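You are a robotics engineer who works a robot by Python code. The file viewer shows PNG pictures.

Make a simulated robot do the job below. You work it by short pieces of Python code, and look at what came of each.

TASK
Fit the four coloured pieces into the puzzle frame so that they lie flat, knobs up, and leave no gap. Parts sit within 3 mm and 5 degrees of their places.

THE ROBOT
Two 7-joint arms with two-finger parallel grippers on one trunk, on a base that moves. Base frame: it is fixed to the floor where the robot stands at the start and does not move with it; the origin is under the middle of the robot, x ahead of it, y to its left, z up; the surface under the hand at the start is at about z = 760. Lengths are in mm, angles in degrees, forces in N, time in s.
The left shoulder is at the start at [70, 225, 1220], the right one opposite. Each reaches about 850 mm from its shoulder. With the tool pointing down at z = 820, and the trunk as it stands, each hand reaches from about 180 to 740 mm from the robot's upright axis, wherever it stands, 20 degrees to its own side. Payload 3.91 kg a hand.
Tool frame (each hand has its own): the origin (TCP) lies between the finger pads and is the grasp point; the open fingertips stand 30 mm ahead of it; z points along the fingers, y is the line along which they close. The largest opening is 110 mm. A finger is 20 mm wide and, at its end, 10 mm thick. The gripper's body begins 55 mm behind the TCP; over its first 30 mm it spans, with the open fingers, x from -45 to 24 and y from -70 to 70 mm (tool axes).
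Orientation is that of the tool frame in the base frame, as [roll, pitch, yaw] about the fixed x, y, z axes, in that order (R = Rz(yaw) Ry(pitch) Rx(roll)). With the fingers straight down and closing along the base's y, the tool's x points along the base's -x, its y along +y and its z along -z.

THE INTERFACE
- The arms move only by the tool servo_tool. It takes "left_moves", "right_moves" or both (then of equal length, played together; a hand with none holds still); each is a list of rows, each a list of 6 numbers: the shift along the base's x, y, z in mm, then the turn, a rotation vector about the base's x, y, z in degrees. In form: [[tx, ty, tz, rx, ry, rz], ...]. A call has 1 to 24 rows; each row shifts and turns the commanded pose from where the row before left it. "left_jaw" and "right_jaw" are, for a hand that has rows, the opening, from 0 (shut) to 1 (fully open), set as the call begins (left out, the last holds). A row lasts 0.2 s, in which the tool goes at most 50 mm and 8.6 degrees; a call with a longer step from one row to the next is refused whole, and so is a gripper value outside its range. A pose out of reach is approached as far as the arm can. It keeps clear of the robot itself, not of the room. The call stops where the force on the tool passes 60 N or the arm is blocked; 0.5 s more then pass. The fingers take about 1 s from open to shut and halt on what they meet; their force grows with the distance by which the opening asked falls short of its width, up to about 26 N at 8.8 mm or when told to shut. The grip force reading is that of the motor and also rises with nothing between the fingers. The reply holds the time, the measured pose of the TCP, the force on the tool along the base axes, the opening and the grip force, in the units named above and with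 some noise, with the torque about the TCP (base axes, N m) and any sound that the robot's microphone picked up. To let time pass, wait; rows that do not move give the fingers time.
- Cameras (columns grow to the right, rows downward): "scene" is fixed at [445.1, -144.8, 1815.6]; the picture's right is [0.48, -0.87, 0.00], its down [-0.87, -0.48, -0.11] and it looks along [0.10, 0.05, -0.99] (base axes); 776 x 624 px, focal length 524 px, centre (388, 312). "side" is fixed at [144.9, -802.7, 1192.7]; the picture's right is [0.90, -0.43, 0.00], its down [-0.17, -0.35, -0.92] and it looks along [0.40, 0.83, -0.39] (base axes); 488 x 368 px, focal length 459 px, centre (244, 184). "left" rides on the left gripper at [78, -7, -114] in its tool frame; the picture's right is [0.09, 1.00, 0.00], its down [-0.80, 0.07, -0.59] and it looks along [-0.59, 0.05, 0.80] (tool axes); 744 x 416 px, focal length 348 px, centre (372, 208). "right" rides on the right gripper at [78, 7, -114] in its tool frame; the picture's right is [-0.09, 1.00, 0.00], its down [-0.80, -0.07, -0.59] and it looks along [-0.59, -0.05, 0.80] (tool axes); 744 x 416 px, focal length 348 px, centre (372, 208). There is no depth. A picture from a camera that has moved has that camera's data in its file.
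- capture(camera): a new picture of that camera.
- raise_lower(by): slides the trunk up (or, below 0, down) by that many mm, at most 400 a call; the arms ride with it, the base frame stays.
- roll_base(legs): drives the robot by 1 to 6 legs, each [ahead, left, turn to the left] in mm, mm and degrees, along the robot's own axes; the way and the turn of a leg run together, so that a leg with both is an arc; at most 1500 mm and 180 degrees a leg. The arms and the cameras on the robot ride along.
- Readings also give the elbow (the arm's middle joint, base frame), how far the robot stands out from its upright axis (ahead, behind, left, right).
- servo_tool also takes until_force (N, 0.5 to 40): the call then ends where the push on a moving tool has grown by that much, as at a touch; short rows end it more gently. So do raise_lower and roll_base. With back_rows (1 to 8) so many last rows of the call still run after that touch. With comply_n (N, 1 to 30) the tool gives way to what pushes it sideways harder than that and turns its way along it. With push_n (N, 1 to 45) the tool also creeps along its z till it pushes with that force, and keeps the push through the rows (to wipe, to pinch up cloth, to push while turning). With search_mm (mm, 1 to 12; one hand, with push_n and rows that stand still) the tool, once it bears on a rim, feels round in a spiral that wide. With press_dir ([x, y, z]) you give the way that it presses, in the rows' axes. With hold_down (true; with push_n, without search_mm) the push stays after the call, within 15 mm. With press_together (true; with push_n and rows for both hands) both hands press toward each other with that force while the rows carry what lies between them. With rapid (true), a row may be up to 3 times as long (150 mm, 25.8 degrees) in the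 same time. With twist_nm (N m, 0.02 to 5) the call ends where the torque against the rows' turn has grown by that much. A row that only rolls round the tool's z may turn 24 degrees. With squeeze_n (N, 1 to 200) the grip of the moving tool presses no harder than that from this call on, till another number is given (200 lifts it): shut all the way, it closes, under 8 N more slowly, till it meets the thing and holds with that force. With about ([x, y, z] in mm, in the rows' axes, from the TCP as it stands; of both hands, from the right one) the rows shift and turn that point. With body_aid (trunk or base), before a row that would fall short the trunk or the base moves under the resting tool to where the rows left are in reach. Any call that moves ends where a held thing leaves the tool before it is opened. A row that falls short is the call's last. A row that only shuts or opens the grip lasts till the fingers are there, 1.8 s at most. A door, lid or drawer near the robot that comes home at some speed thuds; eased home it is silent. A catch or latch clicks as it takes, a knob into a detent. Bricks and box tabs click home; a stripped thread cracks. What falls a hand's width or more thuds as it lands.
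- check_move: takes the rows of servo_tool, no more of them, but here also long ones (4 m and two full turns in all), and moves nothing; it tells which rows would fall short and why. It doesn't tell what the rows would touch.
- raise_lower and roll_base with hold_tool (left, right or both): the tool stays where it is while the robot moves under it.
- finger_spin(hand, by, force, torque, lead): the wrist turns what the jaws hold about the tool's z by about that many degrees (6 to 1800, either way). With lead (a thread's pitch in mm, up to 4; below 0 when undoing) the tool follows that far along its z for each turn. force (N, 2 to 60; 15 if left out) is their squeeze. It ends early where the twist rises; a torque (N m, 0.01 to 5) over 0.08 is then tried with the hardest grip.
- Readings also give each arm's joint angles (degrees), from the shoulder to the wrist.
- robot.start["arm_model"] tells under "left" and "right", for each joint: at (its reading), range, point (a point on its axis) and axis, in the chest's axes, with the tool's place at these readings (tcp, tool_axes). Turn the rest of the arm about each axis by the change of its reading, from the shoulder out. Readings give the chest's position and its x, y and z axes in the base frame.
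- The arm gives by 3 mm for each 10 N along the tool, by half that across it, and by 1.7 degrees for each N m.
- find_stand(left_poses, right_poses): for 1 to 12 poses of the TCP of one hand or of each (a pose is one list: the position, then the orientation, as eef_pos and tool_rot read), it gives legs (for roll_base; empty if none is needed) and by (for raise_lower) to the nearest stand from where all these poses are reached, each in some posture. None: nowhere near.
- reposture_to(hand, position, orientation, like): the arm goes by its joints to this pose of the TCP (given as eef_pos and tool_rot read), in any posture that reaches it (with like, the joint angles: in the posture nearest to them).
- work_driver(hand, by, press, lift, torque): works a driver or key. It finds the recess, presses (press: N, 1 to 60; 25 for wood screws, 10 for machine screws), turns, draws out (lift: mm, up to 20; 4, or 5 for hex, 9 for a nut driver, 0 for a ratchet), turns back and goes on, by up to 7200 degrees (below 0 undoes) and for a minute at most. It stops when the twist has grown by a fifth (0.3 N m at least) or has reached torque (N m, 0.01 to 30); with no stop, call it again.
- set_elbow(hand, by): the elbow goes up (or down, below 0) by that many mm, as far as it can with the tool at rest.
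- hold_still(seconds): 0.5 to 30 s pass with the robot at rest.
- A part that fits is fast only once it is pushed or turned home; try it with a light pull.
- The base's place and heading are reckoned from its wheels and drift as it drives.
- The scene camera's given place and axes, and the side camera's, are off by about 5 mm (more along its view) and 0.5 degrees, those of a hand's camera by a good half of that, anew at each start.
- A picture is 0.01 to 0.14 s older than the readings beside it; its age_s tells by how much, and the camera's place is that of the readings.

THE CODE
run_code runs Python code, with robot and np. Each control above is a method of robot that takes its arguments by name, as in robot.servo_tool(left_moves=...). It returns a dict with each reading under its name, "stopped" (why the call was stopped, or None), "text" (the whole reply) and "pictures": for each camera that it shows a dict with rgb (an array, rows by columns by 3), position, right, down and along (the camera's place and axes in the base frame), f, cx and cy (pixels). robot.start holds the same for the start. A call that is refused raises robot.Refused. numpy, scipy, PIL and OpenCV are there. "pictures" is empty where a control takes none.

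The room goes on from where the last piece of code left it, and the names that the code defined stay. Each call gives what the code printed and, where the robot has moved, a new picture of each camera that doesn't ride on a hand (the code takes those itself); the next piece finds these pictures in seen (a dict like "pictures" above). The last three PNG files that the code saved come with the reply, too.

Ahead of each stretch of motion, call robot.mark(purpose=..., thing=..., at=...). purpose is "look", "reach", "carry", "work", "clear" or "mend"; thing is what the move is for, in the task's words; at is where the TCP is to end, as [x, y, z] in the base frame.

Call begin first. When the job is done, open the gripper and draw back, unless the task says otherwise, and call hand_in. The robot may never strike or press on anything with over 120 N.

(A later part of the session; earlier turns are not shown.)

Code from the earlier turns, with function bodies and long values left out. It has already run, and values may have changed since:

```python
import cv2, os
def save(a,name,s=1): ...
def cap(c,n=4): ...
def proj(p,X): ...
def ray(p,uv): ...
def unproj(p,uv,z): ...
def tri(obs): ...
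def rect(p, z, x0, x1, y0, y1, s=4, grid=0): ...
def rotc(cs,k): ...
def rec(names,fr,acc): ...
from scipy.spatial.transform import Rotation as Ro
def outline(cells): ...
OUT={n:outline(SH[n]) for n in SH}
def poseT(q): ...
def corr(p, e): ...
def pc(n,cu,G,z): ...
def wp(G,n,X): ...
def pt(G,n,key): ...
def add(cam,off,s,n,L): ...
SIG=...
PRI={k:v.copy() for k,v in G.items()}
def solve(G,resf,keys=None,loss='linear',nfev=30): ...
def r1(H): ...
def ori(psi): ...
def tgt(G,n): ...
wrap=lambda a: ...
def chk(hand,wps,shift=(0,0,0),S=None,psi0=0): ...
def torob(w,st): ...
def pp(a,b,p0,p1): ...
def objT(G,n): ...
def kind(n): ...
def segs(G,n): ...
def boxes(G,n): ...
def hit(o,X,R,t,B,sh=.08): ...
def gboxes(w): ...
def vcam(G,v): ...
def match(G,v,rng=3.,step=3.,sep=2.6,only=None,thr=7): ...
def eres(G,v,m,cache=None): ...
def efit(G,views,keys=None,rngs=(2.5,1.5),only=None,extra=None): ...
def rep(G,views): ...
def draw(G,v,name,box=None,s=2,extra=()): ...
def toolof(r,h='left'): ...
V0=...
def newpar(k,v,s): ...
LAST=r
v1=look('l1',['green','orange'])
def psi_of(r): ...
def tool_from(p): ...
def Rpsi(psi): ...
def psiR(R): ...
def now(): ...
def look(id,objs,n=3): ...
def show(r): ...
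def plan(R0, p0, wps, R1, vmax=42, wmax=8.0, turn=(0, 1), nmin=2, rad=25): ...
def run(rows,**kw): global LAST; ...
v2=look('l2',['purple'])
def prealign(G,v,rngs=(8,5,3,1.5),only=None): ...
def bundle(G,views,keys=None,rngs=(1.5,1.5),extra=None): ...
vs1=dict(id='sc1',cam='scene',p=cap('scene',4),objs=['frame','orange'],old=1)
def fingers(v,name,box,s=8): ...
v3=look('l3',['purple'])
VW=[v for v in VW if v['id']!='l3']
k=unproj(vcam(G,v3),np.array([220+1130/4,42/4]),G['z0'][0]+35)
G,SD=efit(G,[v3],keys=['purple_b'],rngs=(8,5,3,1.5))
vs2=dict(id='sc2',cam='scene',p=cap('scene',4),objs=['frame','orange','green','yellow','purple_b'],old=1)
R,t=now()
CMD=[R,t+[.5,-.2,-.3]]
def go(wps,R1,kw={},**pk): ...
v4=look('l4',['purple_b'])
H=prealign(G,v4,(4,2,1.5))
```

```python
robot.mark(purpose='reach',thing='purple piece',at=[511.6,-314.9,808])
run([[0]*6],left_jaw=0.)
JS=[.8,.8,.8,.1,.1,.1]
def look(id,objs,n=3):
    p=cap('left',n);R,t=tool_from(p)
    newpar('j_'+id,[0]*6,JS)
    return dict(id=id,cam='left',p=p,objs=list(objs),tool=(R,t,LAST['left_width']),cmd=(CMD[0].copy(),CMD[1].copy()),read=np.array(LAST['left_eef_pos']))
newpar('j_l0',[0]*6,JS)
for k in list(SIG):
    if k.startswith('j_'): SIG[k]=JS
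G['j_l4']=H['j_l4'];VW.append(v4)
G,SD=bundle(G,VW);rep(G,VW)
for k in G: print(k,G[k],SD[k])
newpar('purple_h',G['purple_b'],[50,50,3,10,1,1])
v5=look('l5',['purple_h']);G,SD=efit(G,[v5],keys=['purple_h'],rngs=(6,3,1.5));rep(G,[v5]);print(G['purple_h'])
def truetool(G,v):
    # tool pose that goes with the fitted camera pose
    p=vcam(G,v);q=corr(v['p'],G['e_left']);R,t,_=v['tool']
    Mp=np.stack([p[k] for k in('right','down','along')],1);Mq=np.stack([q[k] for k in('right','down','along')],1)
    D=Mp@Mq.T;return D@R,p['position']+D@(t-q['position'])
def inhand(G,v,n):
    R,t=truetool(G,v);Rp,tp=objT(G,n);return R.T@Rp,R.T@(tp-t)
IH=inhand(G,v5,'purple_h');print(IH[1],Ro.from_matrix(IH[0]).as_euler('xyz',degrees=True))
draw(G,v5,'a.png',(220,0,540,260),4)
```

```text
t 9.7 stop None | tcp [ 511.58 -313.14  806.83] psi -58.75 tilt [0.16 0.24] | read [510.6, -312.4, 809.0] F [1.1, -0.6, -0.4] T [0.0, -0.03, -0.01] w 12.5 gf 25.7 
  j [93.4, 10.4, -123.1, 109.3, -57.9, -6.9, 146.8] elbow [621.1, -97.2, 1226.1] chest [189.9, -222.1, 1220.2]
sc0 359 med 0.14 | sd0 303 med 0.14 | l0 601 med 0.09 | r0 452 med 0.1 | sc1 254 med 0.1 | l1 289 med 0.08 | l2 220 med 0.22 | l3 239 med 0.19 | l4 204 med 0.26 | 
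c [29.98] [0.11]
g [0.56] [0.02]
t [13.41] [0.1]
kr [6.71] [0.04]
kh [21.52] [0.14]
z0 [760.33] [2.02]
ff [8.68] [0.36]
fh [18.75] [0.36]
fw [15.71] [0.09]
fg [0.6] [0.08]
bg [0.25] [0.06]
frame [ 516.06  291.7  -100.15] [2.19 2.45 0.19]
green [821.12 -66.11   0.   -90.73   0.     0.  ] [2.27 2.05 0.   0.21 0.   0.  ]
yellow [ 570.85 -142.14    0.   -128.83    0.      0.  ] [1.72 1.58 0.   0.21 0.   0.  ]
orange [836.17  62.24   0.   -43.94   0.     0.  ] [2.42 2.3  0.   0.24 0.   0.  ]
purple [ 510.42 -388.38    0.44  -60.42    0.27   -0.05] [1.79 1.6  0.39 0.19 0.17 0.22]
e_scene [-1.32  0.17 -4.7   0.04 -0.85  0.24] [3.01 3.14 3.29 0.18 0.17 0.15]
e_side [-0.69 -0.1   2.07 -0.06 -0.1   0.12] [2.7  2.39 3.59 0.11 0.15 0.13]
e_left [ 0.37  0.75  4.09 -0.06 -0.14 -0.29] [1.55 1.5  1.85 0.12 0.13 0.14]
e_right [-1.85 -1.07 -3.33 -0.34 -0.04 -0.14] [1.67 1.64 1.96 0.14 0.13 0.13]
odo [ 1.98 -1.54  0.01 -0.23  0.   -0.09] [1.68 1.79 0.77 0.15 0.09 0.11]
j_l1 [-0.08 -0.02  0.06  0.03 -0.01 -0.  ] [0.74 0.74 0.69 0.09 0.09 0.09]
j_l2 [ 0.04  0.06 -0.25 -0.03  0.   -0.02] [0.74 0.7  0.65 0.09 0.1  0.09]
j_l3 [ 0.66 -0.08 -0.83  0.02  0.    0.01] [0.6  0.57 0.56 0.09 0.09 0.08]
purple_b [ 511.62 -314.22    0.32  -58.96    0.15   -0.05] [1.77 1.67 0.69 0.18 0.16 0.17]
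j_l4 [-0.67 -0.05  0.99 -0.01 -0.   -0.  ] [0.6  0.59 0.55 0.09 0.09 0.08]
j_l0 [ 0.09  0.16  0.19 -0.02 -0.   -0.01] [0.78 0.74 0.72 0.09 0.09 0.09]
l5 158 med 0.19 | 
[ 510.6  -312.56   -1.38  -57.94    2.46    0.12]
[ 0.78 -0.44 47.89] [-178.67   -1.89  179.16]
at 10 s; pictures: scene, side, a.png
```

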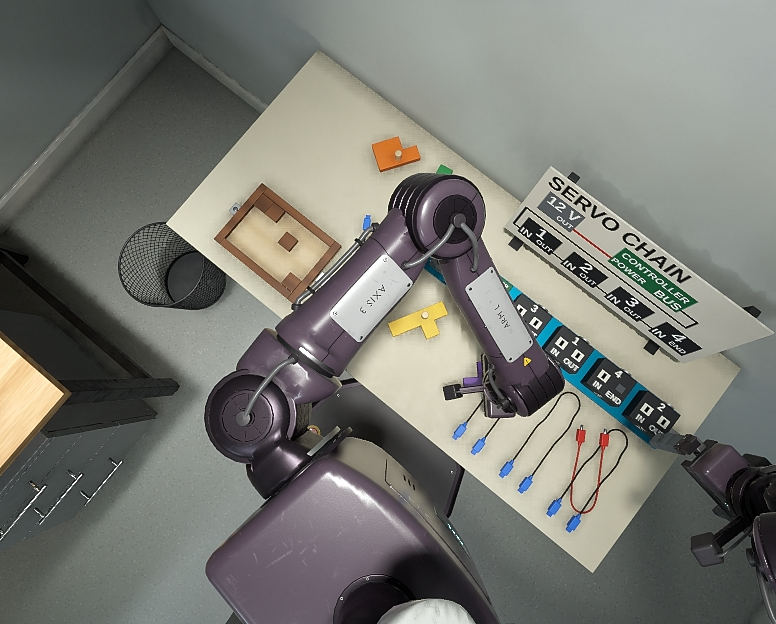

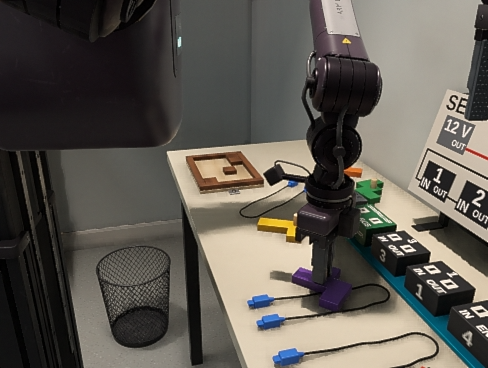

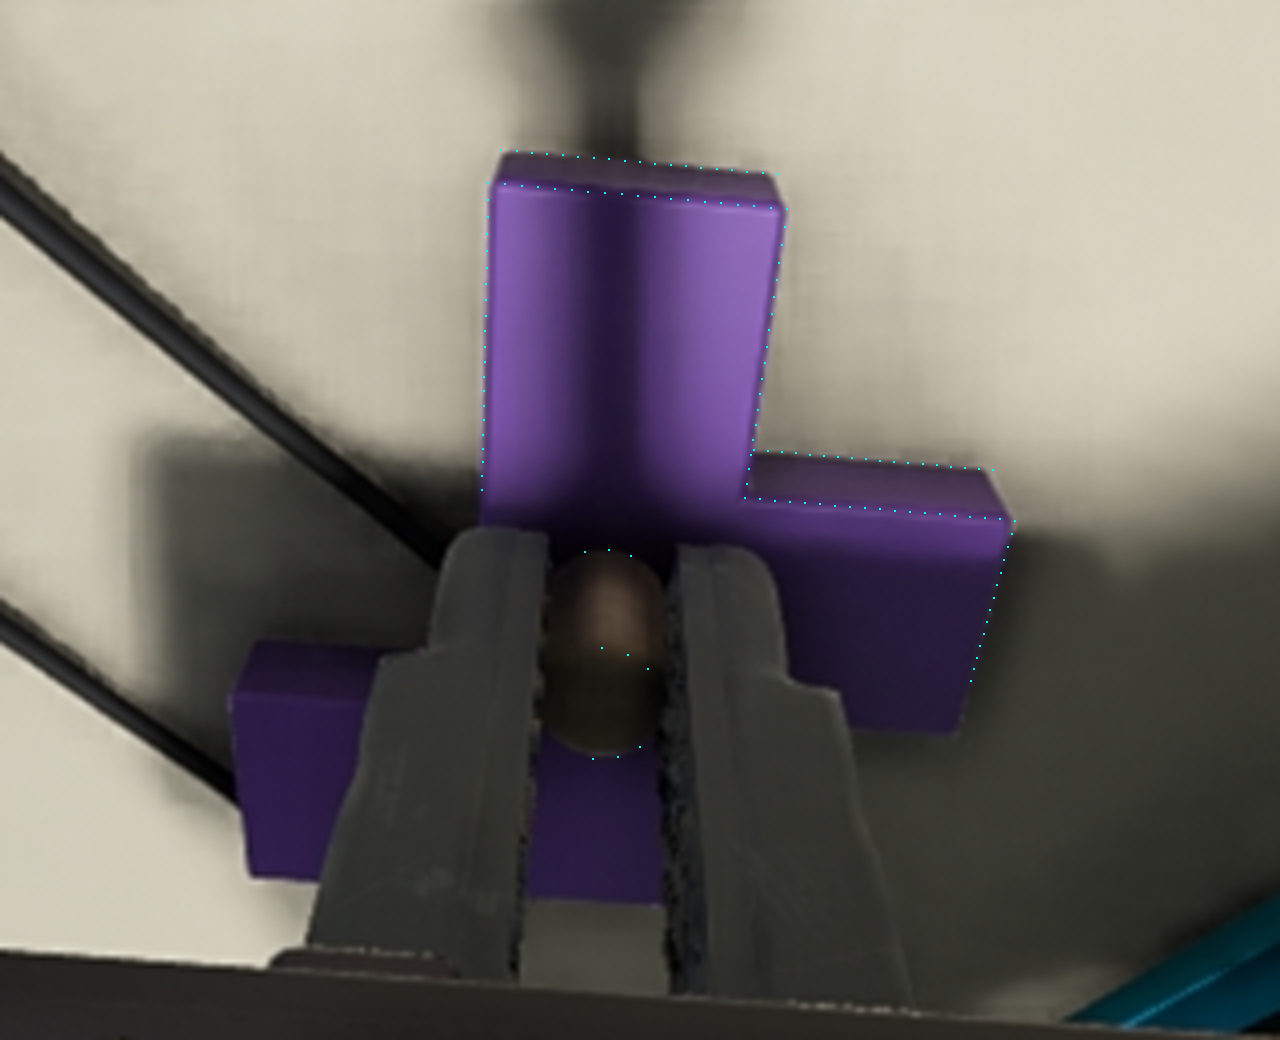

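```python
mk=np.zeros((416,744),np.uint8)
for poly in ([(450,528),(548,532),(545,700),(520,985),(300,975),(378,655),(428,645)],[(678,542),(760,548),(785,672),(840,690),(910,1005),(665,995),(660,620)]):
    cv2.fillPoly(mk,[np.round(np.array(poly)/4+[220,0]).astype(np.int32)],1)
cv2.fillPoly(mk,[np.array([(113,230),(625,266),(682,340),(744,416),(0,416),(0,350),(45,302)],np.int32)],1)
MK=cv2.dilate(mk,np.ones((9,9),np.uint8))>0
_gb=gboxes
def gboxes(w): return _gb(w) if w>16 else _gb(w)[:1]
def held(v): v['mask']=lambda uv:MK[np.clip(uv[:,1].astype(int),0,415),np.clip(uv[:,0].astype(int),0,743)];return v
held(v5);G,SD=efit(G,[v5],keys=['purple_h'],rngs=(3,1.5));rep(G,[v5]);print(G['purple_h'],SD['purple_h'])
IH=inhand(G,v5,'purple_h');print(IH[1],Ro.from_matrix(IH[0]).as_euler('xyz',degrees=True))
def place_pose(n,IH,dz):
    p,a=tgt(G,n);Rp=Rpsi(0)@IH[0];a0=np.degrees(np.arctan2(Rp[1,0],Rp[0,0]))
    R=Rpsi(a-a0);return R,p+[0,0,dz]-R@IH[1]
R1,p1=place_pose('purple',IH,17);print(psiR(R1),p1)
robot.mark(purpose='carry',thing='purple piece',at=[float(x) for x in p1-[0,0,17]])
go([[*CMD[1][:2],875],[p1[0],p1[1],870],p1],R1,turn=(.04,.95))
save(cap('left',1)['rgb'],'a.png',2)
```

```text
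l5 203 med 0.26 | 
[ 510.25 -312.75   -0.53  -58.17    0.79    0.51] [0.07 0.06 0.15 0.07 0.17 0.2 ]
[ 0.81 -0.84 47.04] [-179.9    -0.68  179.42]
-190.73734435632574 [546.16 209.32 833.05]
t 14.9 stop None | tcp [544.92 209.86 832.92] psi -190.40 tilt [0.33 0.2 ] | read [543.9, 210.1, 833.2] F [0.1, -0.3, -0.5] T [0.03, -0.01, 0.03] w 12.5 gf 26.1 
  j [77.8, 118.6, -108.4, 114.5, -61.0, -6.7, -87.4] elbow [301.1, 269.6, 1236.9] chest [188.5, -218.1, 1218.0]
  rows 20 cmd [546.16 209.32 833.05] -190.74
at 15 s; pictures: scene, side, a.png
```

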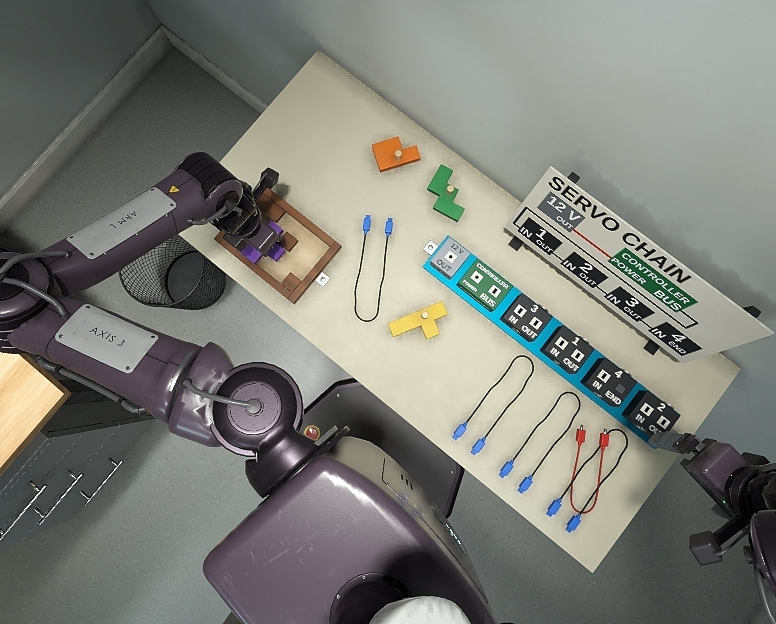

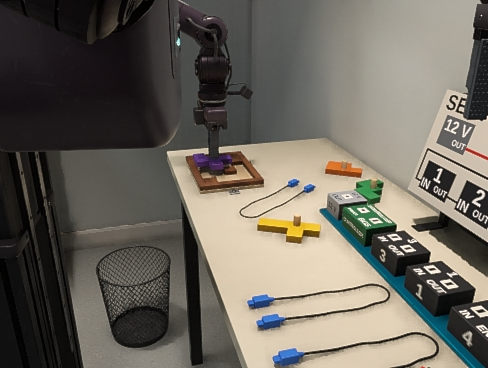

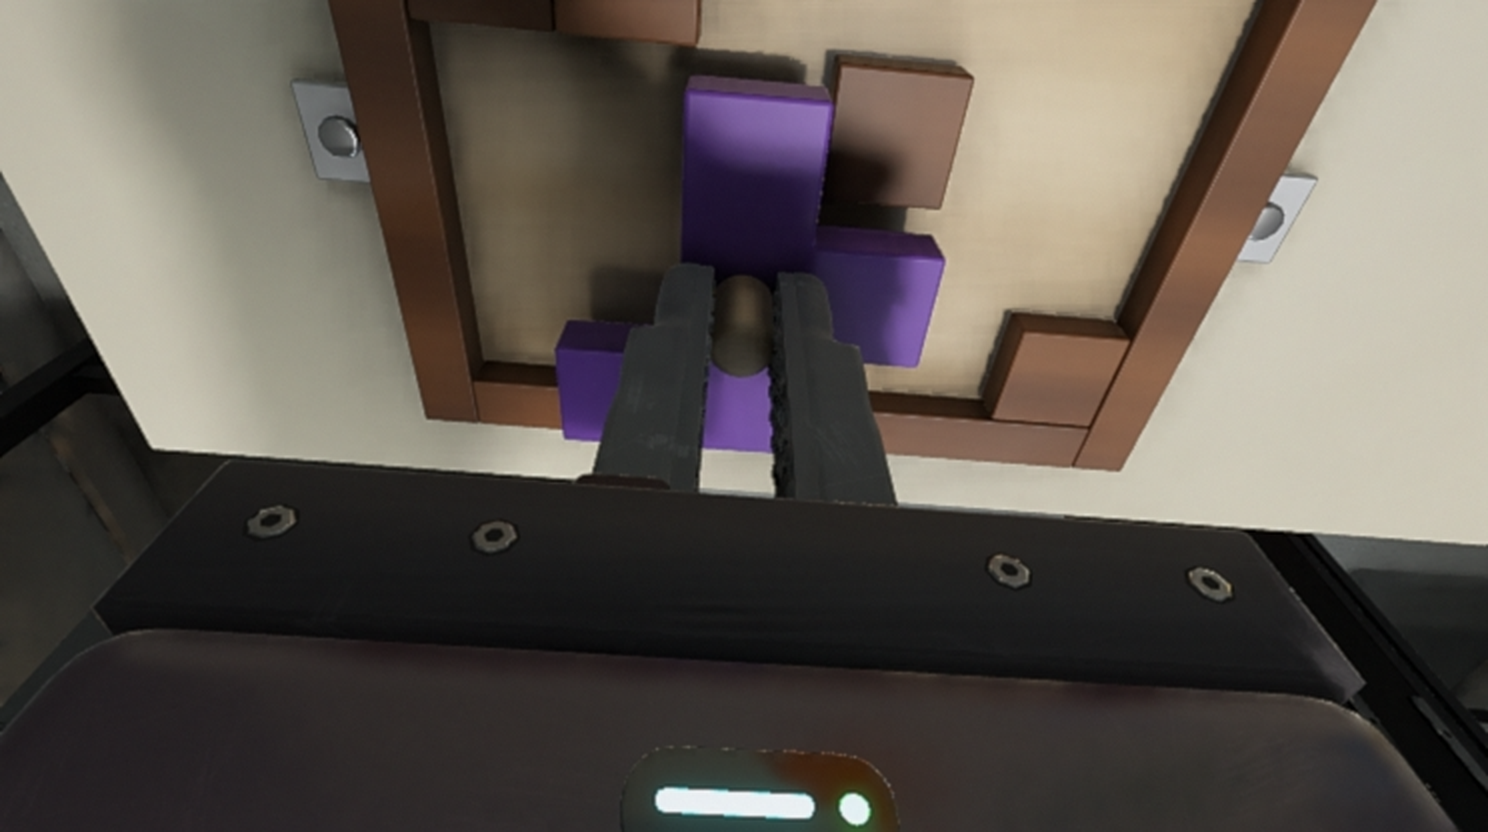

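```python
def setobj(G,n,R,t,sig):
    a=np.degrees(np.arctan2(R[1,0],R[0,0]));tv=(Ro.from_matrix(R)*Ro.from_euler('z',-a,degrees=True)).as_rotvec(degrees=True)
    q=np.array([t[0],t[1],t[2]-G['z0'][0],a,tv[0],tv[1]]);G[n]=q.copy();PRI[n]=q.copy();SIG[n]=list(sig)
PLACED=[]
def off(G,n):
    p,a=tgt(G,kind(n));R,t=objT(G,n);Rf,_=objT(G,'frame')
    return np.r_[(t-p)@Rf,wrap(G[n][3]-a),(np.r_[G[n][4:6],0]@Rf)[:2]]
def measure(id,n,IH,rngs=(6,3,1.5)):
    global G
    o=n+'_'+id;v=held(look(id,['frame',*PLACED,o],4))
    def put():
        R,t=truetool(G,v);setobj(G,o,R@IH[0],t+R@IH[1],[5,5,1,5,.4,.4])
    put();G=prealign(G,v,rngs,only=['frame',*PLACED]);put()
    G,SD=efit(G,[v],keys=[o],rngs=(3,1.5),only=[o])
    G,SD=efit(G,[v],keys=[o,'j_'+id],rngs=(1.5,1.5));rep(G,[v])
    print('jit',G['j_'+id]);print('offset u,v,z,yaw,tilts',off(G,o),SD[o])
    return v,o
v6,o=measure('l6','purple',IH)
VW.append(v6);G,SD=bundle(G,VW);rep(G,VW)
for k in G: print(k,G[k],SD[k])
print(off(G,o));I2=inhand(G,v6,o);print(I2[1],Ro.from_matrix(I2[0]).as_euler('xyz',degrees=True))
draw(G,v6,'a.png',(190,0,610,250),4)
```

```text
l6 852 med 0.4 | 
jit [-0.91  1.03  1.18 -0.1  -0.07 -0.02]
offset u,v,z,yaw,tilts [-1.56 -3.6  16.67  0.4   1.48  0.87] [0.11 0.07 0.17 0.08 0.15 0.19]
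sc0 344 med 0.17 | sd0 305 med 0.15 | l0 603 med 0.14 | r0 452 med 0.21 | sc1 236 med 0.12 | l1 289 med 0.09 | l2 221 med 0.23 | l3 239 med 0.2 | l4 202 med 0.25 | l6 853 med 0.13 | 
c [29.99] [0.08]
g [0.59] [0.02]
t [13.53] [0.09]
kr [6.71] [0.04]
kh [21.49] [0.12]
z0 [760.08] [1.88]
ff [8.07] [0.33]
fh [19.32] [0.33]
fw [15.37] [0.05]
fg [0.68] [0.06]
bg [0.38] [0.03]
frame [ 516.95  291.12 -100.2 ] [1.07 1.09 0.15]
green [821.66 -66.98   0.   -90.77   0.     0.  ] [0.82 0.74 0.   0.2  0.   0.  ]
yellow [ 571.37 -142.76    0.   -128.91    0.      0.  ] [0.65 0.63 0.   0.17 0.   0.  ]
orange [836.78  61.33   0.   -43.96   0.     0.  ] [0.88 0.86 0.   0.23 0.   0.  ]
purple [ 510.51 -389.02    0.66  -60.5     0.22   -0.01] [1.09 1.1  0.39 0.18 0.17 0.22]
e_scene [-2.23  0.52 -4.58  0.06 -0.77  0.24] [2.98 3.03 2.8  0.17 0.16 0.14]
e_side [-0.98  0.48  2.33 -0.04 -0.04  0.05] [2.67 2.33 3.38 0.11 0.13 0.12]
e_left [ 0.06  0.92  4.45 -0.12 -0.18 -0.29] [0.78 1.17 1.56 0.08 0.11 0.12]
e_right [-2.04 -0.5  -3.36 -0.31 -0.07 -0.14] [1.58 1.59 1.87 0.14 0.12 0.12]
odo [ 2.19 -1.69 -0.06 -0.29 -0.   -0.05] [1.61 1.61 0.73 0.12 0.09 0.1 ]
j_l1 [-0.22 -0.01 -0.01  0.04 -0.02  0.01] [0.66 0.67 0.67 0.08 0.08 0.08]
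j_l2 [ 0.19  0.15 -0.37 -0.03  0.01 -0.01] [0.67 0.64 0.61 0.09 0.09 0.09]
j_l3 [ 0.64 -0.06 -0.87  0.02  0.    0.02] [0.6  0.57 0.55 0.09 0.09 0.08]
purple_b [ 511.58 -314.88    0.32  -59.      0.11   -0.03] [0.98 0.99 0.62 0.17 0.15 0.16]
j_l4 [-0.65 -0.07  1.02 -0.01 -0.   -0.01] [0.6  0.58 0.54 0.09 0.09 0.08]
j_l0 [ 0.1   0.11  0.24  0.01  0.01 -0.01] [0.78 0.73 0.71 0.09 0.09 0.09]
purple_h [ 511.62 -314.22    0.32  -58.96    0.15   -0.05] [50. 50.  3. 10.  1.  1.]
j_l5 [ 0.  0.  0. -0. -0.  0.] [0.8 0.8 0.8 0.1 0.1 0.1]
j_l6 [-0.05 -0.03  0.17 -0.04 -0.01 -0.03] [0.78 0.7  0.62 0.08 0.07 0.07]
purple_l6 [544.88 211.48  25.49 170.26   0.57  -1.61] [0.9  0.9  0.36 0.17 0.14 0.19]
[-1.55 -3.4  17.42  0.46  1.49  0.85]
[ 0.08 -1.25 47.26] [179.48  -1.79 179.35]
at 15 s; pictures: a.png
```

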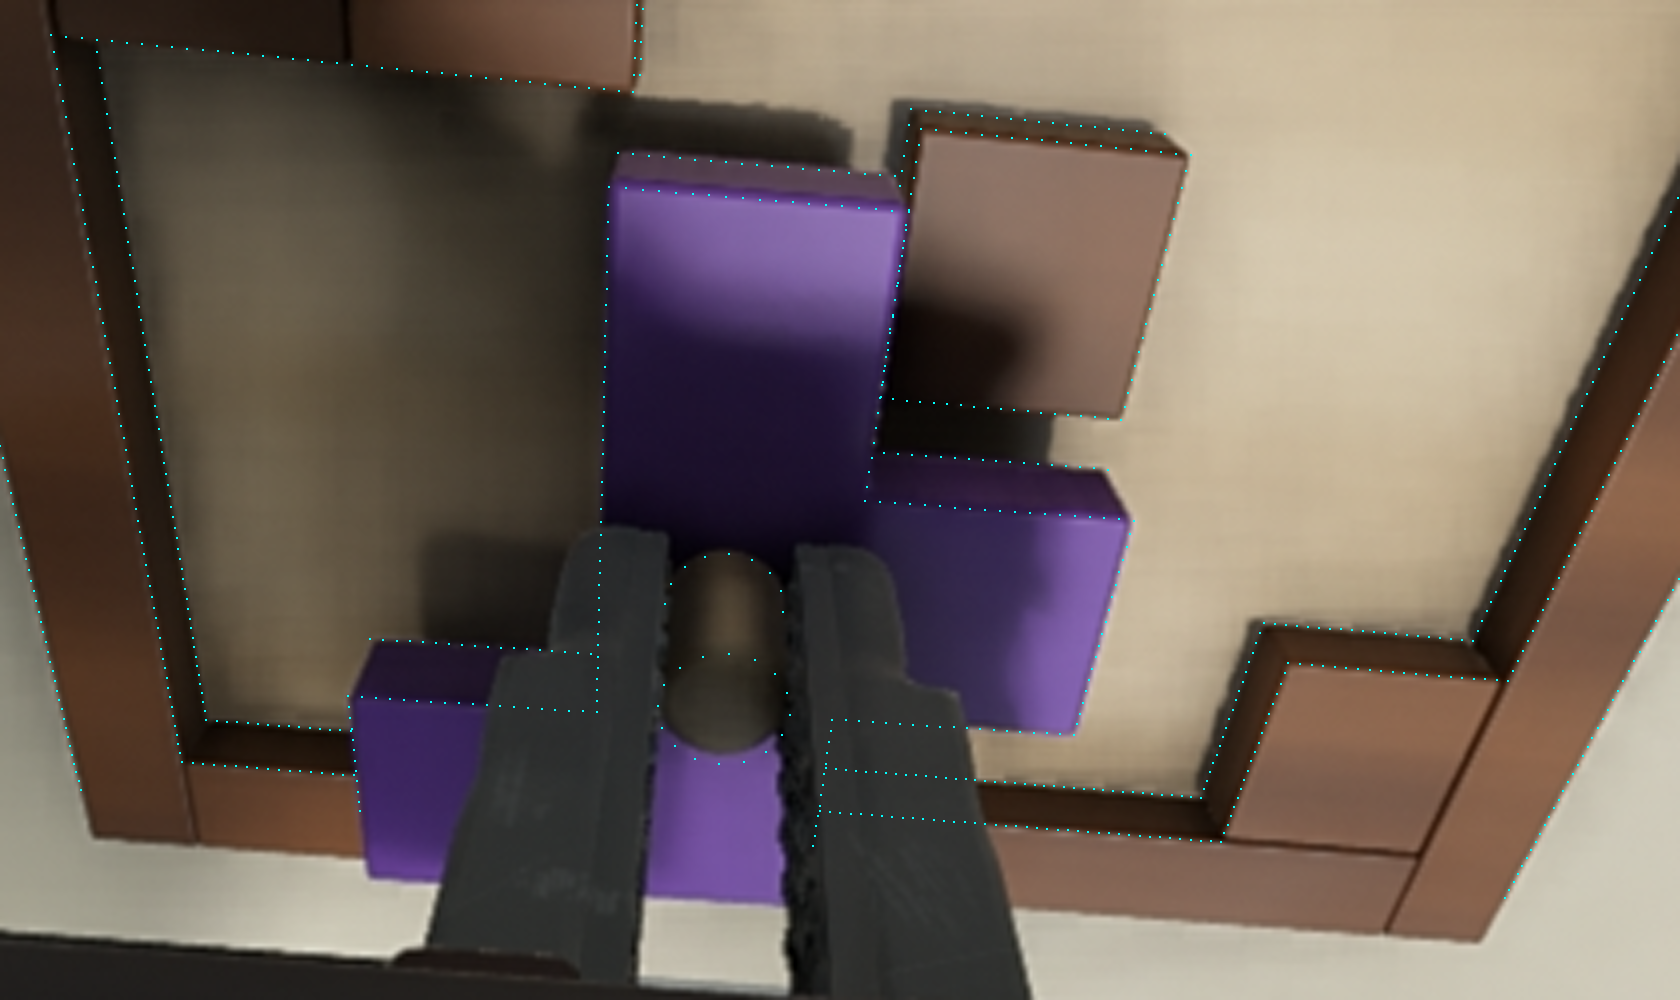

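```python
mb=np.zeros((416,744),np.uint8)
cv2.fillPoly(mb,[np.array([(60,250),(90,222),(140,222),(270,232),(625,262),(655,290),(682,340),(744,416),(0,416),(0,350),(32,288)],np.int32)],1)
MB=cv2.dilate(mb,np.ones((9,9),np.uint8))>0
def gboxes(w): return _gb(w)[1:] if w>16 else np.array([[0,0,-300,1,1,-299.]])
def opened(v): v['mask']=lambda uv:MB[np.clip(uv[:,1].astype(int),0,415),np.clip(uv[:,0].astype(int),0,743)];return v
for v in (V0[2],v1,v2,v3,v4): opened(v)
newpar('rho',[.8,.8],[.5,.5])
_match=match
def match(G,v,rng=3.,**k):
    out=[];o=vcam(G,v)['position']
    for n,si,f,uv,nr in _match(G,v,rng,**k):
        O=np.zeros((len(si),3));w=np.ones(len(si));kn=np.zeros(len(si),int)
        if n!='frame':
            R,t=objT(G,n);S=segs(G,n);m=len(OUT[kind(n)][0])
            X=S[si,0]+f[:,None]*(S[si,1]-S[si,0]);e=S[si,1]-S[si,0];e/=np.linalg.norm(e,axis=1)[:,None]
            nn=np.c_[e[:,1],-e[:,0],0*e[:,0]];s=np.where((si>=m)&(si<2*m),-1,1);zz=np.c_[0*s,0*s,s]
            d=(o-t)@R-X;dn=(d*nn).sum(1);dz=(d*zz).sum(1);h=np.hypot(dn,dz);sil=dn*dz<0
            mn=np.where(sil,np.abs(dz)/h,.707);mz=np.where(sil,np.abs(dn)/h,.707)
            O=((mn-1)[:,None]*nn+(mz-1)[:,None]*zz)@R.T;O[si>=2*m+16]=0
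            w=np.where(sil,1,.35);kn=(si>=2*m).astype(int)
        out.append((n,si,f,uv,nr,O,w,kn))
    return out
def eres(G,v,m,cache=None):
    p=vcam(G,v);out=[]
    for n,si,f,uv,nr,O,w,kn in m:
        if cache is not None and n in cache: S=cache[n]
        else:
            R,t=objT(G,n);S=segs(G,n)@R.T+t
            if cache is not None: cache[n]=S
        X=S[si,0]+f[:,None]*(S[si,1]-S[si,0])+O*G['rho'][kn][:,None]
        out.append(((proj(p,X)-uv)*nr).sum(1)*w*v.get('w',1))
    return np.concatenate(out) if out else np.zeros(0)
for v in V0+[vs1]: v['w']=.4 if v['cam']!='left' else .7
G,SD=efit(G,[v6],keys=[o],rngs=(3,1.5),only=[o])
G,SD=bundle(G,VW);G,SD=bundle(G,VW);rep(G,VW)
for k in G: print(k,G[k],SD[k])
print(off(G,o));I2=inhand(G,v6,o);print(I2[1],Ro.from_matrix(I2[0]).as_euler('xyz',degrees=True))
I4=inhand(G,v4,'purple_b');print(I4[1],Ro.from_matrix(I4[0]).as_euler('xyz',degrees=True))
draw(G,v6,'a.png',(190,0,610,250),4)
```

```text
sc0 341 med 0.06 | sd0 311 med 0.05 | l0 607 med 0.09 | r0 452 med 0.07 | sc1 235 med 0.05 | l1 293 med 0.08 | l2 220 med 0.16 | l3 235 med 0.12 | l4 235 med 0.2 | l6 945 med 0.12 | 
c [29.98] [0.09]
g [0.42] [0.04]
t [14.31] [0.21]
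kr [6.92] [0.08]
kh [21.27] [0.24]
z0 [759.51] [1.93]
ff [8.65] [0.49]
fh [19.98] [0.49]
fw [15.31] [0.05]
fg [0.6] [0.06]
bg [0.36] [0.03]
frame [ 517.34  291.15 -100.26] [1.15 1.14 0.16]
green [821.78 -66.94   0.   -90.77   0.     0.  ] [0.95 0.82 0.   0.23 0.   0.  ]
yellow [ 571.35 -142.52    0.   -129.02    0.      0.  ] [0.72 0.7  0.   0.21 0.   0.  ]
orange [836.93  61.45   0.   -43.91   0.     0.  ] [1.   0.95 0.   0.28 0.   0.  ]
purple [ 510.57 -389.03    0.3   -60.4     0.22    0.  ] [1.13 1.17 0.67 0.2  0.24 0.3 ]
e_scene [-3.37  0.02 -4.32  0.03 -0.71  0.21] [3.8  3.83 3.   0.22 0.2  0.15]
e_side [-1.39  0.47  1.16 -0.04 -0.04  0.1 ] [3.05 2.93 4.26 0.15 0.16 0.17]
e_left [ 0.28  0.8   4.46 -0.1  -0.24 -0.27] [0.83 1.21 1.62 0.08 0.11 0.13]
e_right [-1.88  0.24 -3.31 -0.18 -0.09 -0.12] [1.71 1.77 2.02 0.19 0.15 0.13]
odo [ 2.66 -1.55 -0.25 -0.32 -0.01 -0.05] [1.72 1.67 0.74 0.13 0.1  0.11]
j_l1 [-0.1  -0.02 -0.09  0.02 -0.01  0.  ] [0.7  0.69 0.69 0.09 0.09 0.09]
j_l2 [ 0.12  0.23 -0.31 -0.01  0.    0.01] [0.7  0.68 0.69 0.1  0.1  0.1 ]
j_l3 [ 0.66 -0.01 -0.67  0.05  0.01 -0.  ] [0.6  0.57 0.55 0.09 0.09 0.08]
purple_b [ 511.72 -314.79    0.12  -58.9     0.16   -0.14] [1.02 1.03 0.65 0.18 0.15 0.17]
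j_l4 [-0.67 -0.04  0.72 -0.04 -0.02  0.01] [0.6  0.58 0.54 0.09 0.09 0.08]
j_l0 [ 0.07 -0.03  0.34 -0.01  0.02 -0.  ] [0.78 0.74 0.71 0.09 0.09 0.09]
purple_h [ 511.62 -314.22    0.32  -58.96    0.15   -0.05] [50. 50.  3. 10.  1.  1.]
j_l5 [ 0. -0. -0. -0. -0.  0.] [0.8 0.8 0.8 0.1 0.1 0.1]
j_l6 [-0.05 -0.06  0.19 -0.03 -0.03 -0.04] [0.78 0.72 0.65 0.08 0.08 0.08]
purple_l6 [544.96 211.35  25.05 170.13   0.49   0.25] [0.96 0.94 0.46 0.18 0.15 0.2 ]
rho [0.97 0.6 ] [0.19 0.34]
[-1.35 -3.58 16.4   0.38 -0.33  0.44]
[ 0.15 -1.07 48.21] [179.9    0.04 179.48]
[ 0.    0.31 48.32] [-179.62    0.17 -179.87]
at 15 s; pictures: a.png
```

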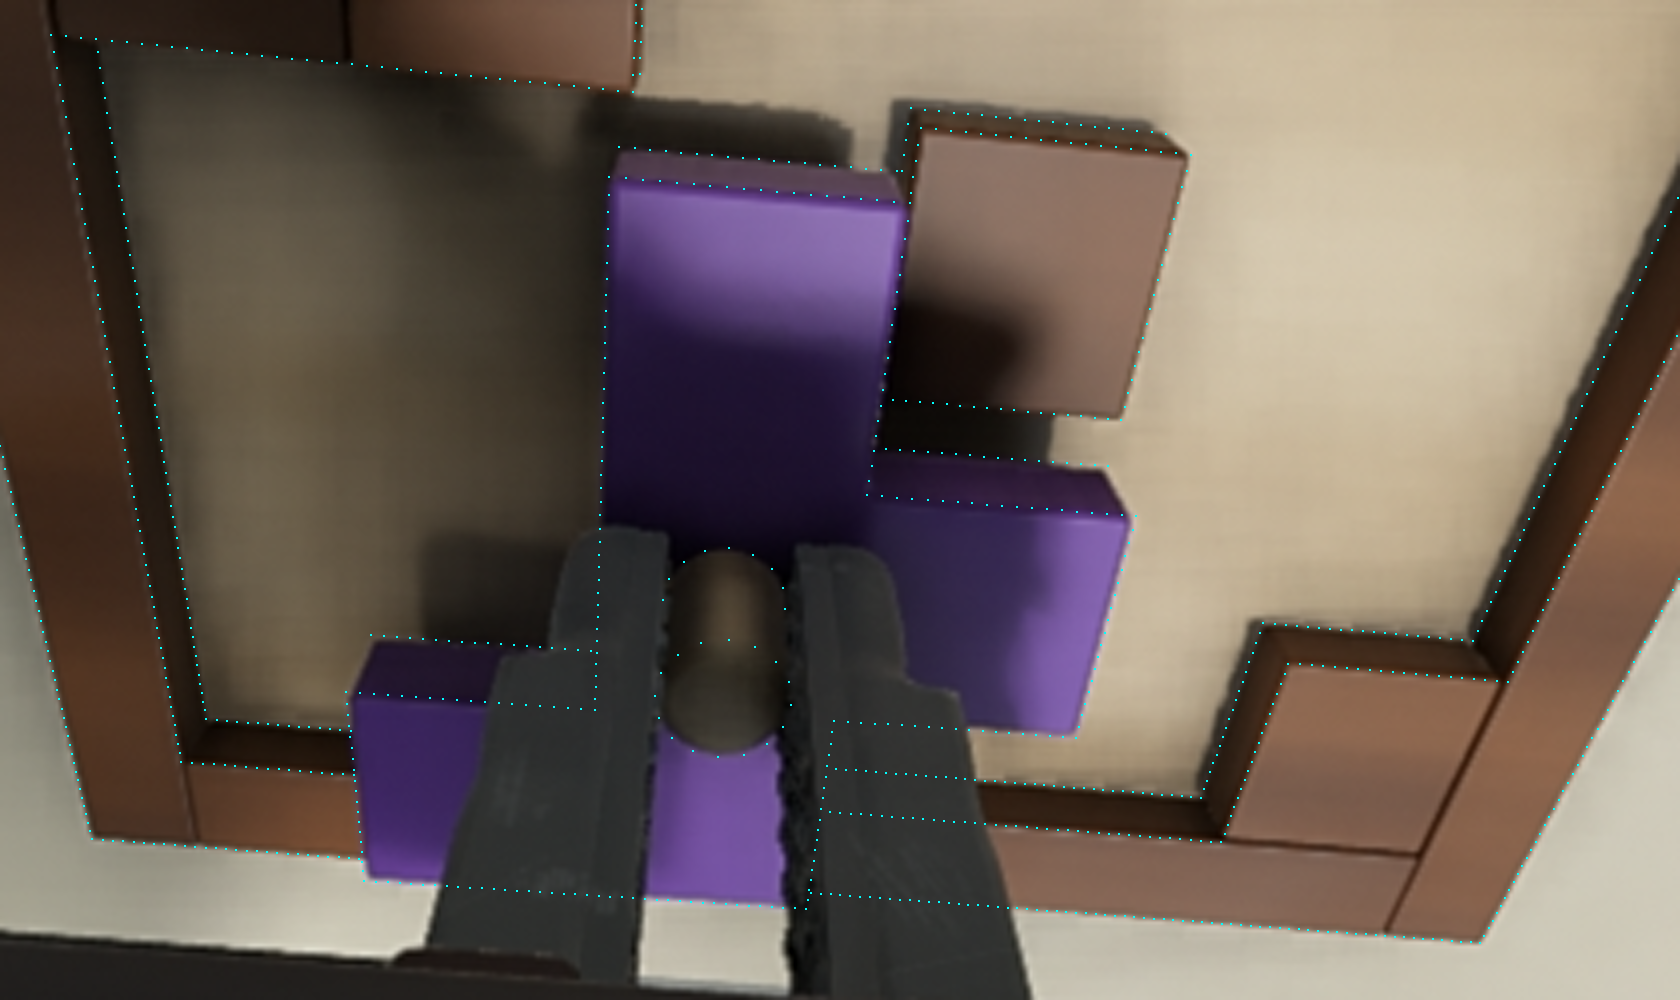

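```python
IH=I2
def nudge(d,dz,kw={},tilt=True,aim=(0,0,0),**pk):
    Rf,_=objT(G,'frame')
    D=Ro.from_rotvec(Rf@np.array([-d[4]*tilt,-d[5]*tilt,aim[2]-d[3]]),degrees=True).as_matrix()
    R1=D@CMD[0];p1=CMD[1]+Rf@np.array([aim[0]-d[0],aim[1]-d[1],dz-d[2]])+(CMD[0]-R1)@IH[1]
    return R1,p1
R1,p1=nudge(off(G,o),13.5)
go([p1],R1,nmin=3)
v7,o=measure('l7','purple',IH)
draw(G,v7,'a.png',(190,0,610,250),4)
```

```text
t 15.9 stop None | tcp [548.8  207.91 829.56] psi -190.93 tilt [-0.45 -0.2 ] | read [547.7, 208.7, 830.4] F [0.0, -0.5, 0.1] T [0.01, -0.04, 0.0] w 12.5 gf 25.6 
  j [77.8, 118.2, -108.8, 113.9, -60.0, -5.8, -88.1] elbow [301.8, 267.2, 1238.0] chest [188.5, -218.0, 1218.0]
  rows 3 cmd [549.23 207.77 830.15] -191.12
l7 921 med 0.12 | 
jit [-0.    0.79 -0.26 -0.06  0.07  0.05]
offset u,v,z,yaw,tilts [ 0.9   0.56 14.03 -0.11 -0.09 -0.3 ] [0.07 0.06 0.12 0.07 0.15 0.16]
at 16 s; pictures: scene, side, a.png
```

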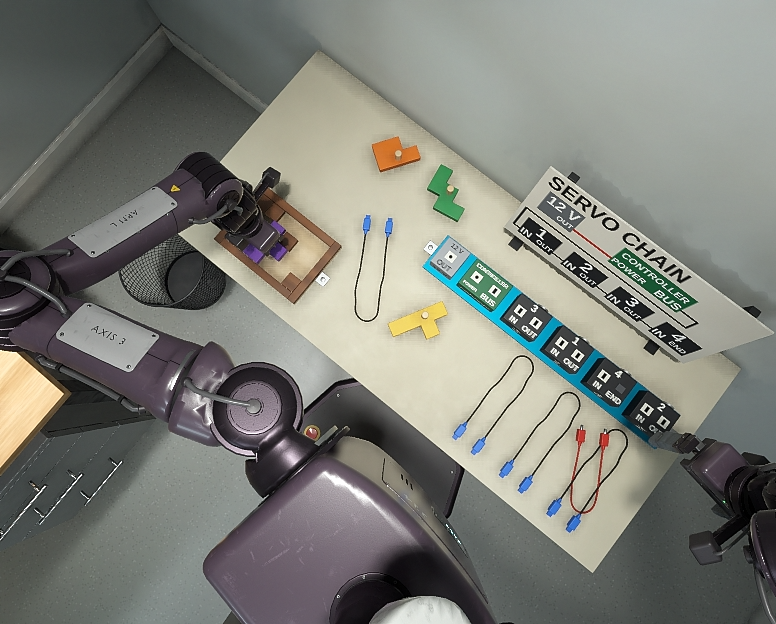

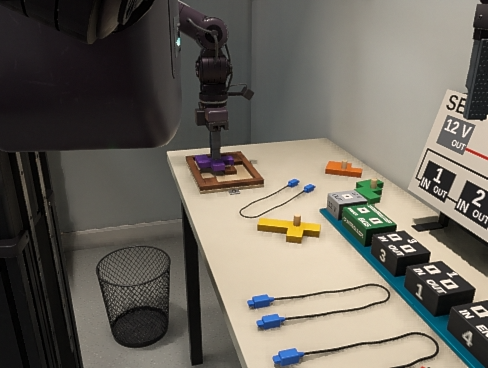

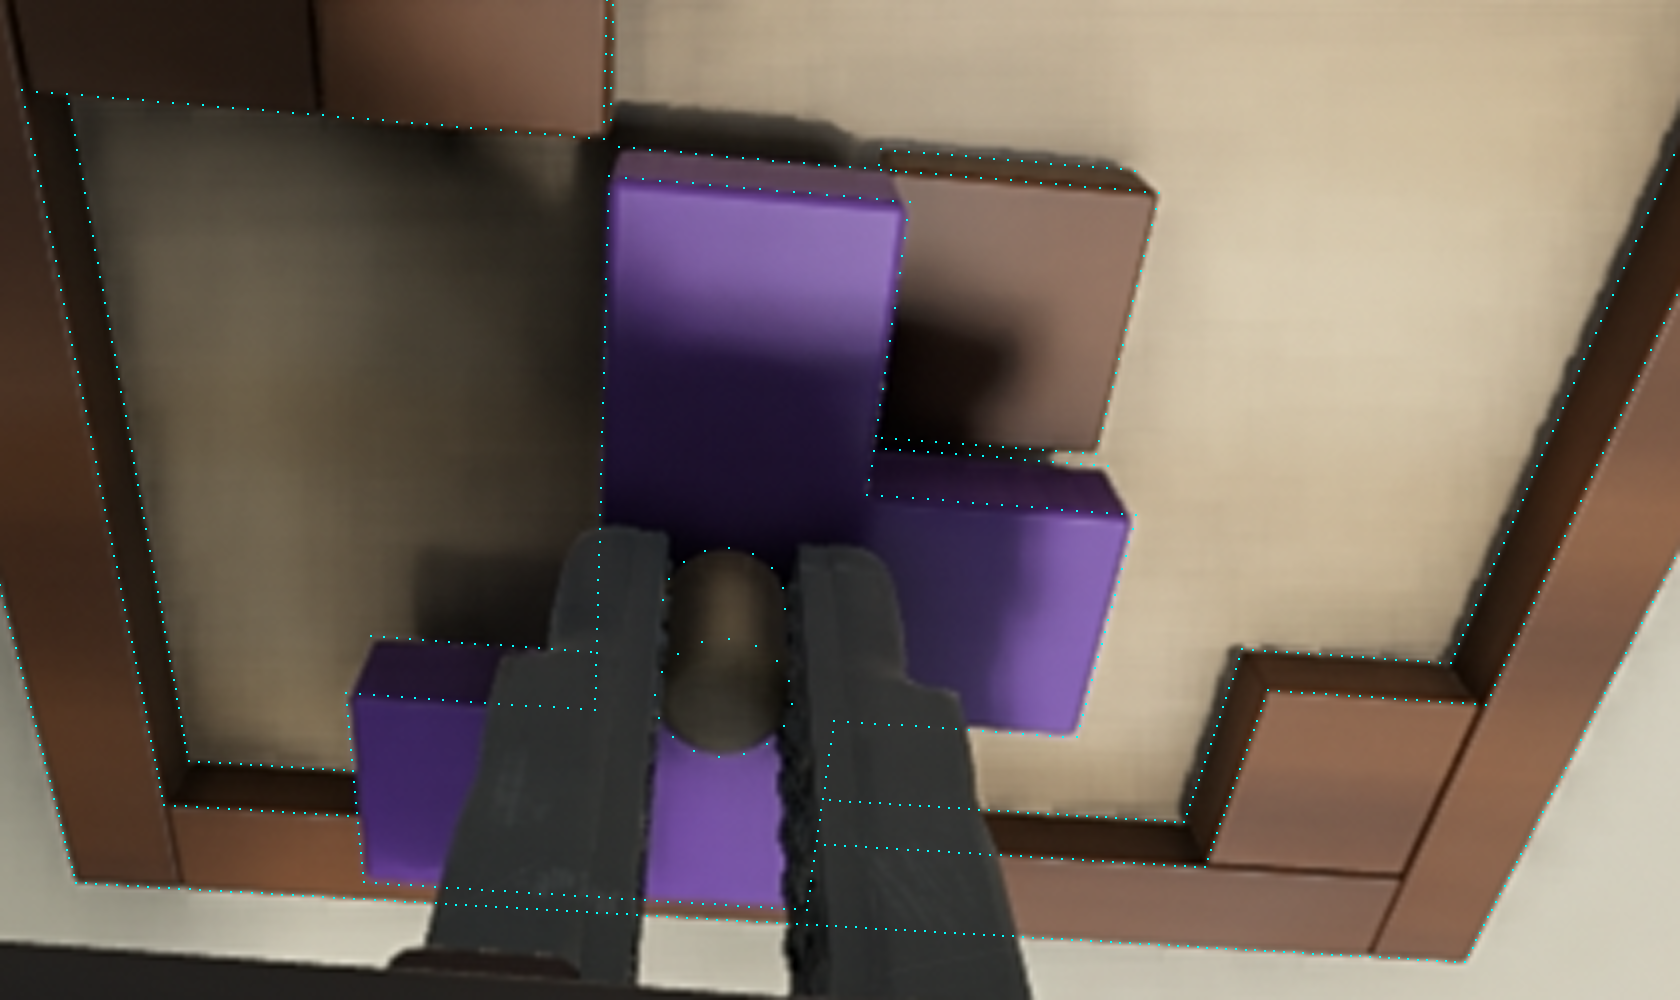

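```python
def sink(d,dz0,dz1,step=3.,force=4,aim=(0,0,0)):
    R1,p1=nudge(d,dz0,tilt=False,aim=aim)
    rows=plan(CMD[0],CMD[1],[p1],R1,nmin=1)
    n=int(np.ceil((dz0-dz1-1)/step));rows+=[[0,0,-1.,0,0,0]]+[[0,0,-(dz0-dz1-1)/n,0,0,0]]*n
    r=run(rows,until_force=force);CMD[0]=R1;CMD[1]=p1-[0,0,dz0-dz1];return r
r=sink(off(G,o),13.3,0)
v8,o=measure('l8','purple',IH)
draw(G,v8,'a.png',(190,0,610,250),4)
```

```text
t 17.8 stop None | tcp [548.86 209.23 816.24] psi -190.80 tilt [-0.46 -0.3 ] | read [547.3, 208.6, 816.6] F [-0.2, 0.9, -0.2] T [0.03, -0.01, 0.01] w 12.5 gf 26.0 
  j [80.0, 116.9, -113.2, 112.0, -57.8, -6.9, -89.1] elbow [306.9, 268.5, 1233.5] chest [188.6, -218.4, 1219.9]
l8 929 med 0.11 | 
jit [ 0.41  1.06  0.54 -0.16  0.01  0.12]
offset u,v,z,yaw,tilts [-0.14 -0.56  0.32  0.15 -0.09 -0.56] [0.1  0.05 0.14 0.08 0.16 0.17]
at 18 s; pictures: scene, side, a.png
```

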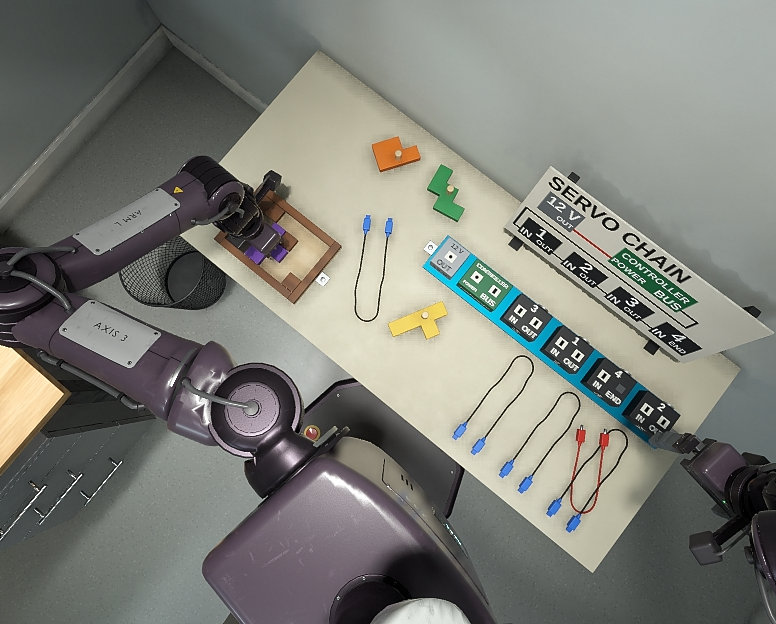

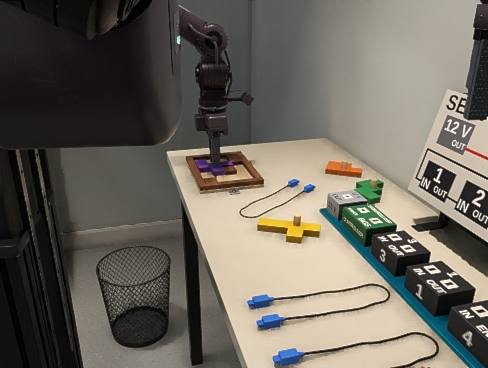

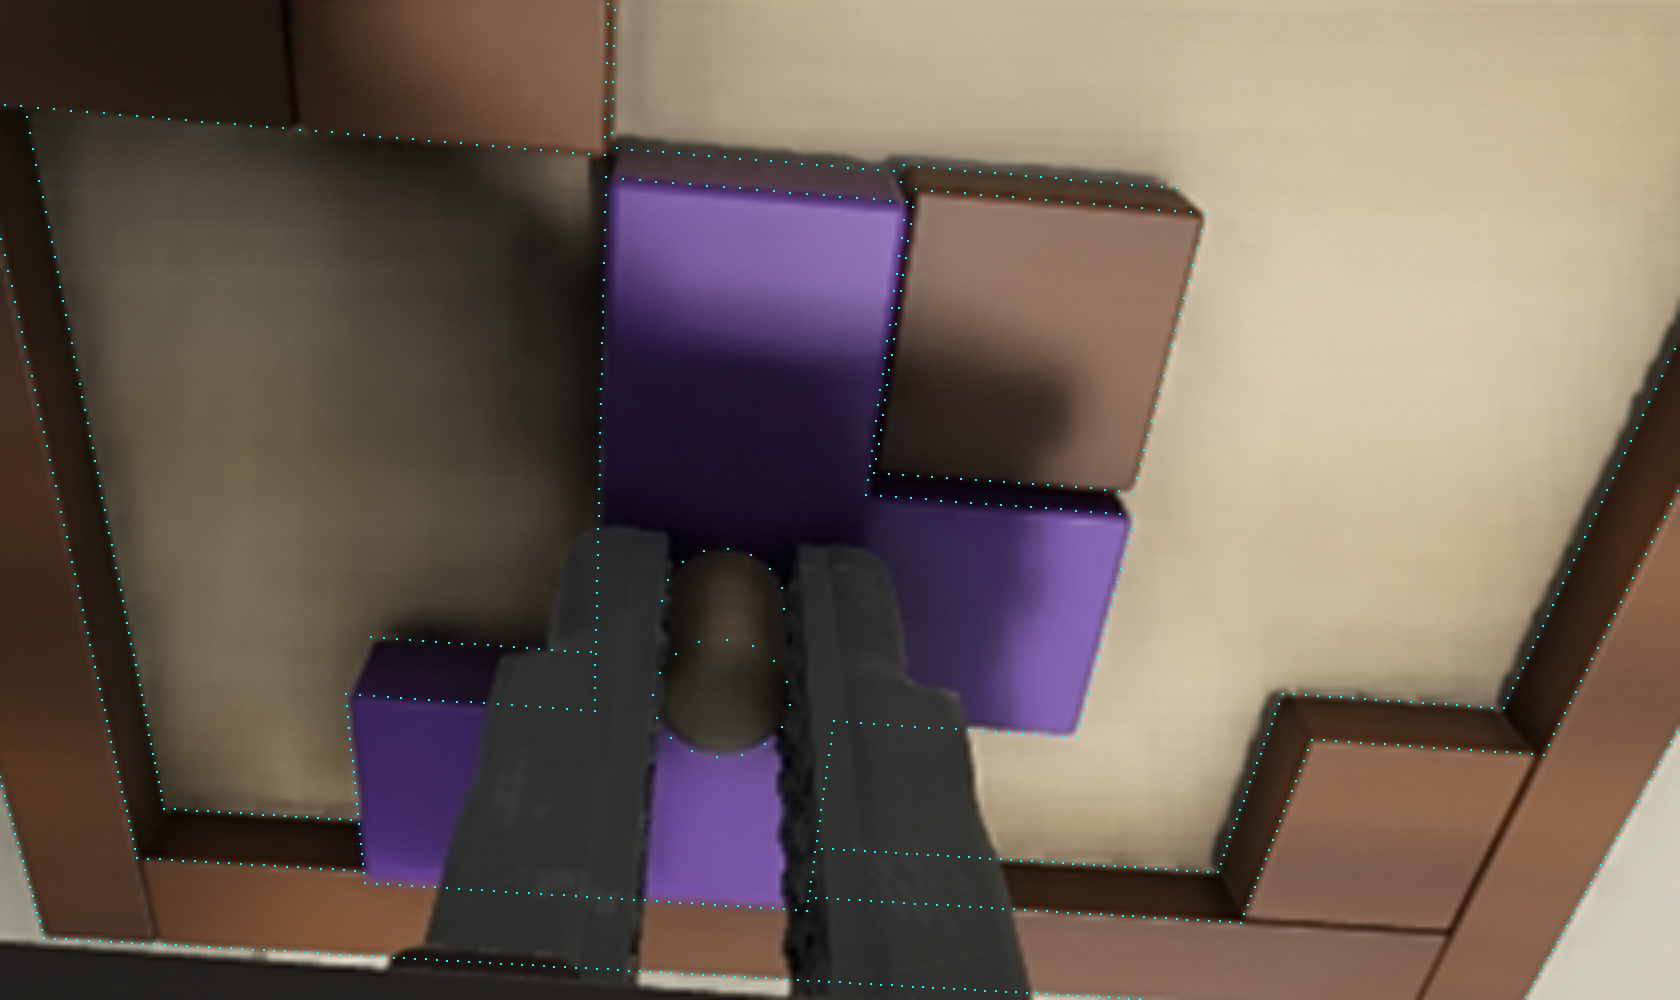

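```python
R1,p1=nudge(off(G,o),-0.6,tilt=False,aim=(0,-.1,.05))
go([p1],R1,kw=dict(until_force=4),nmin=1)
v9,o=measure('l9','purple',IH)
d=off(G,o)
if abs(d[0])<.45 and abs(d[1])<.55 and d[2]<.8:
    robot.mark(purpose='clear',thing='purple piece',at=[float(x) for x in CMD[1]])
    run([[0]*6],left_jaw=0.36)
    setobj(G,'purple_p',*objT(G,o),[5,5,1,5,.2,.2]);PRI['purple_p'][4:]=0
    v10=opened(look('l10',['frame','purple_p'],4));G=prealign(G,v10,(6,3,1.5))
    G,SD=efit(G,[v10],keys=['purple_p','j_l10'],rngs=(3,1.5));rep(G,[v10]);print(off(G,'purple_p'))
    draw(G,v10,'a.png',(190,0,610,250),4)
```

```text
t 18.3 stop None | tcp [548.53 208.57 815.55] psi -190.82 tilt [-0.55 -0.13] | read [547.8, 208.4, 816.4] F [-1.0, -0.2, 2.3] T [0.14, 0.1, 0.01] w 12.5 gf 26.3 
  j [80.0, 116.7, -113.2, 112.0, -57.9, -6.9, -88.9] elbow [307.5, 268.5, 1235.1] chest [188.5, -218.4, 1219.9]
  rows 1 cmd [549.27 208.54 815.21] -191.11
l9 923 med 0.1 | 
jit [-0.02  1.03 -0.36 -0.05 -0.07  0.04]
offset u,v,z,yaw,tilts [-0.12 -0.11  0.2   0.17 -0.16 -0.51] [0.1  0.05 0.14 0.08 0.16 0.17]
t 19.3 stop None | tcp [548.52 209.34 814.82] psi -190.82 tilt [-0.36 -0.02] | read [548.4, 208.6, 815.3] F [0.3, -0.3, -0.6] T [0.02, -0.03, 0.04] w 39.8 gf 0.1 
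  j [79.9, 116.5, -113.3, 111.8, -57.8, -7.0, -88.8] elbow [311.9, 267.6, 1234.8] chest [188.6, -218.4, 1219.9]
l10 762 med 0.12 | 
[-0.29  0.14  0.15  0.11 -0.19  0.07]
at 19 s; pictures: scene, side, a.png
```

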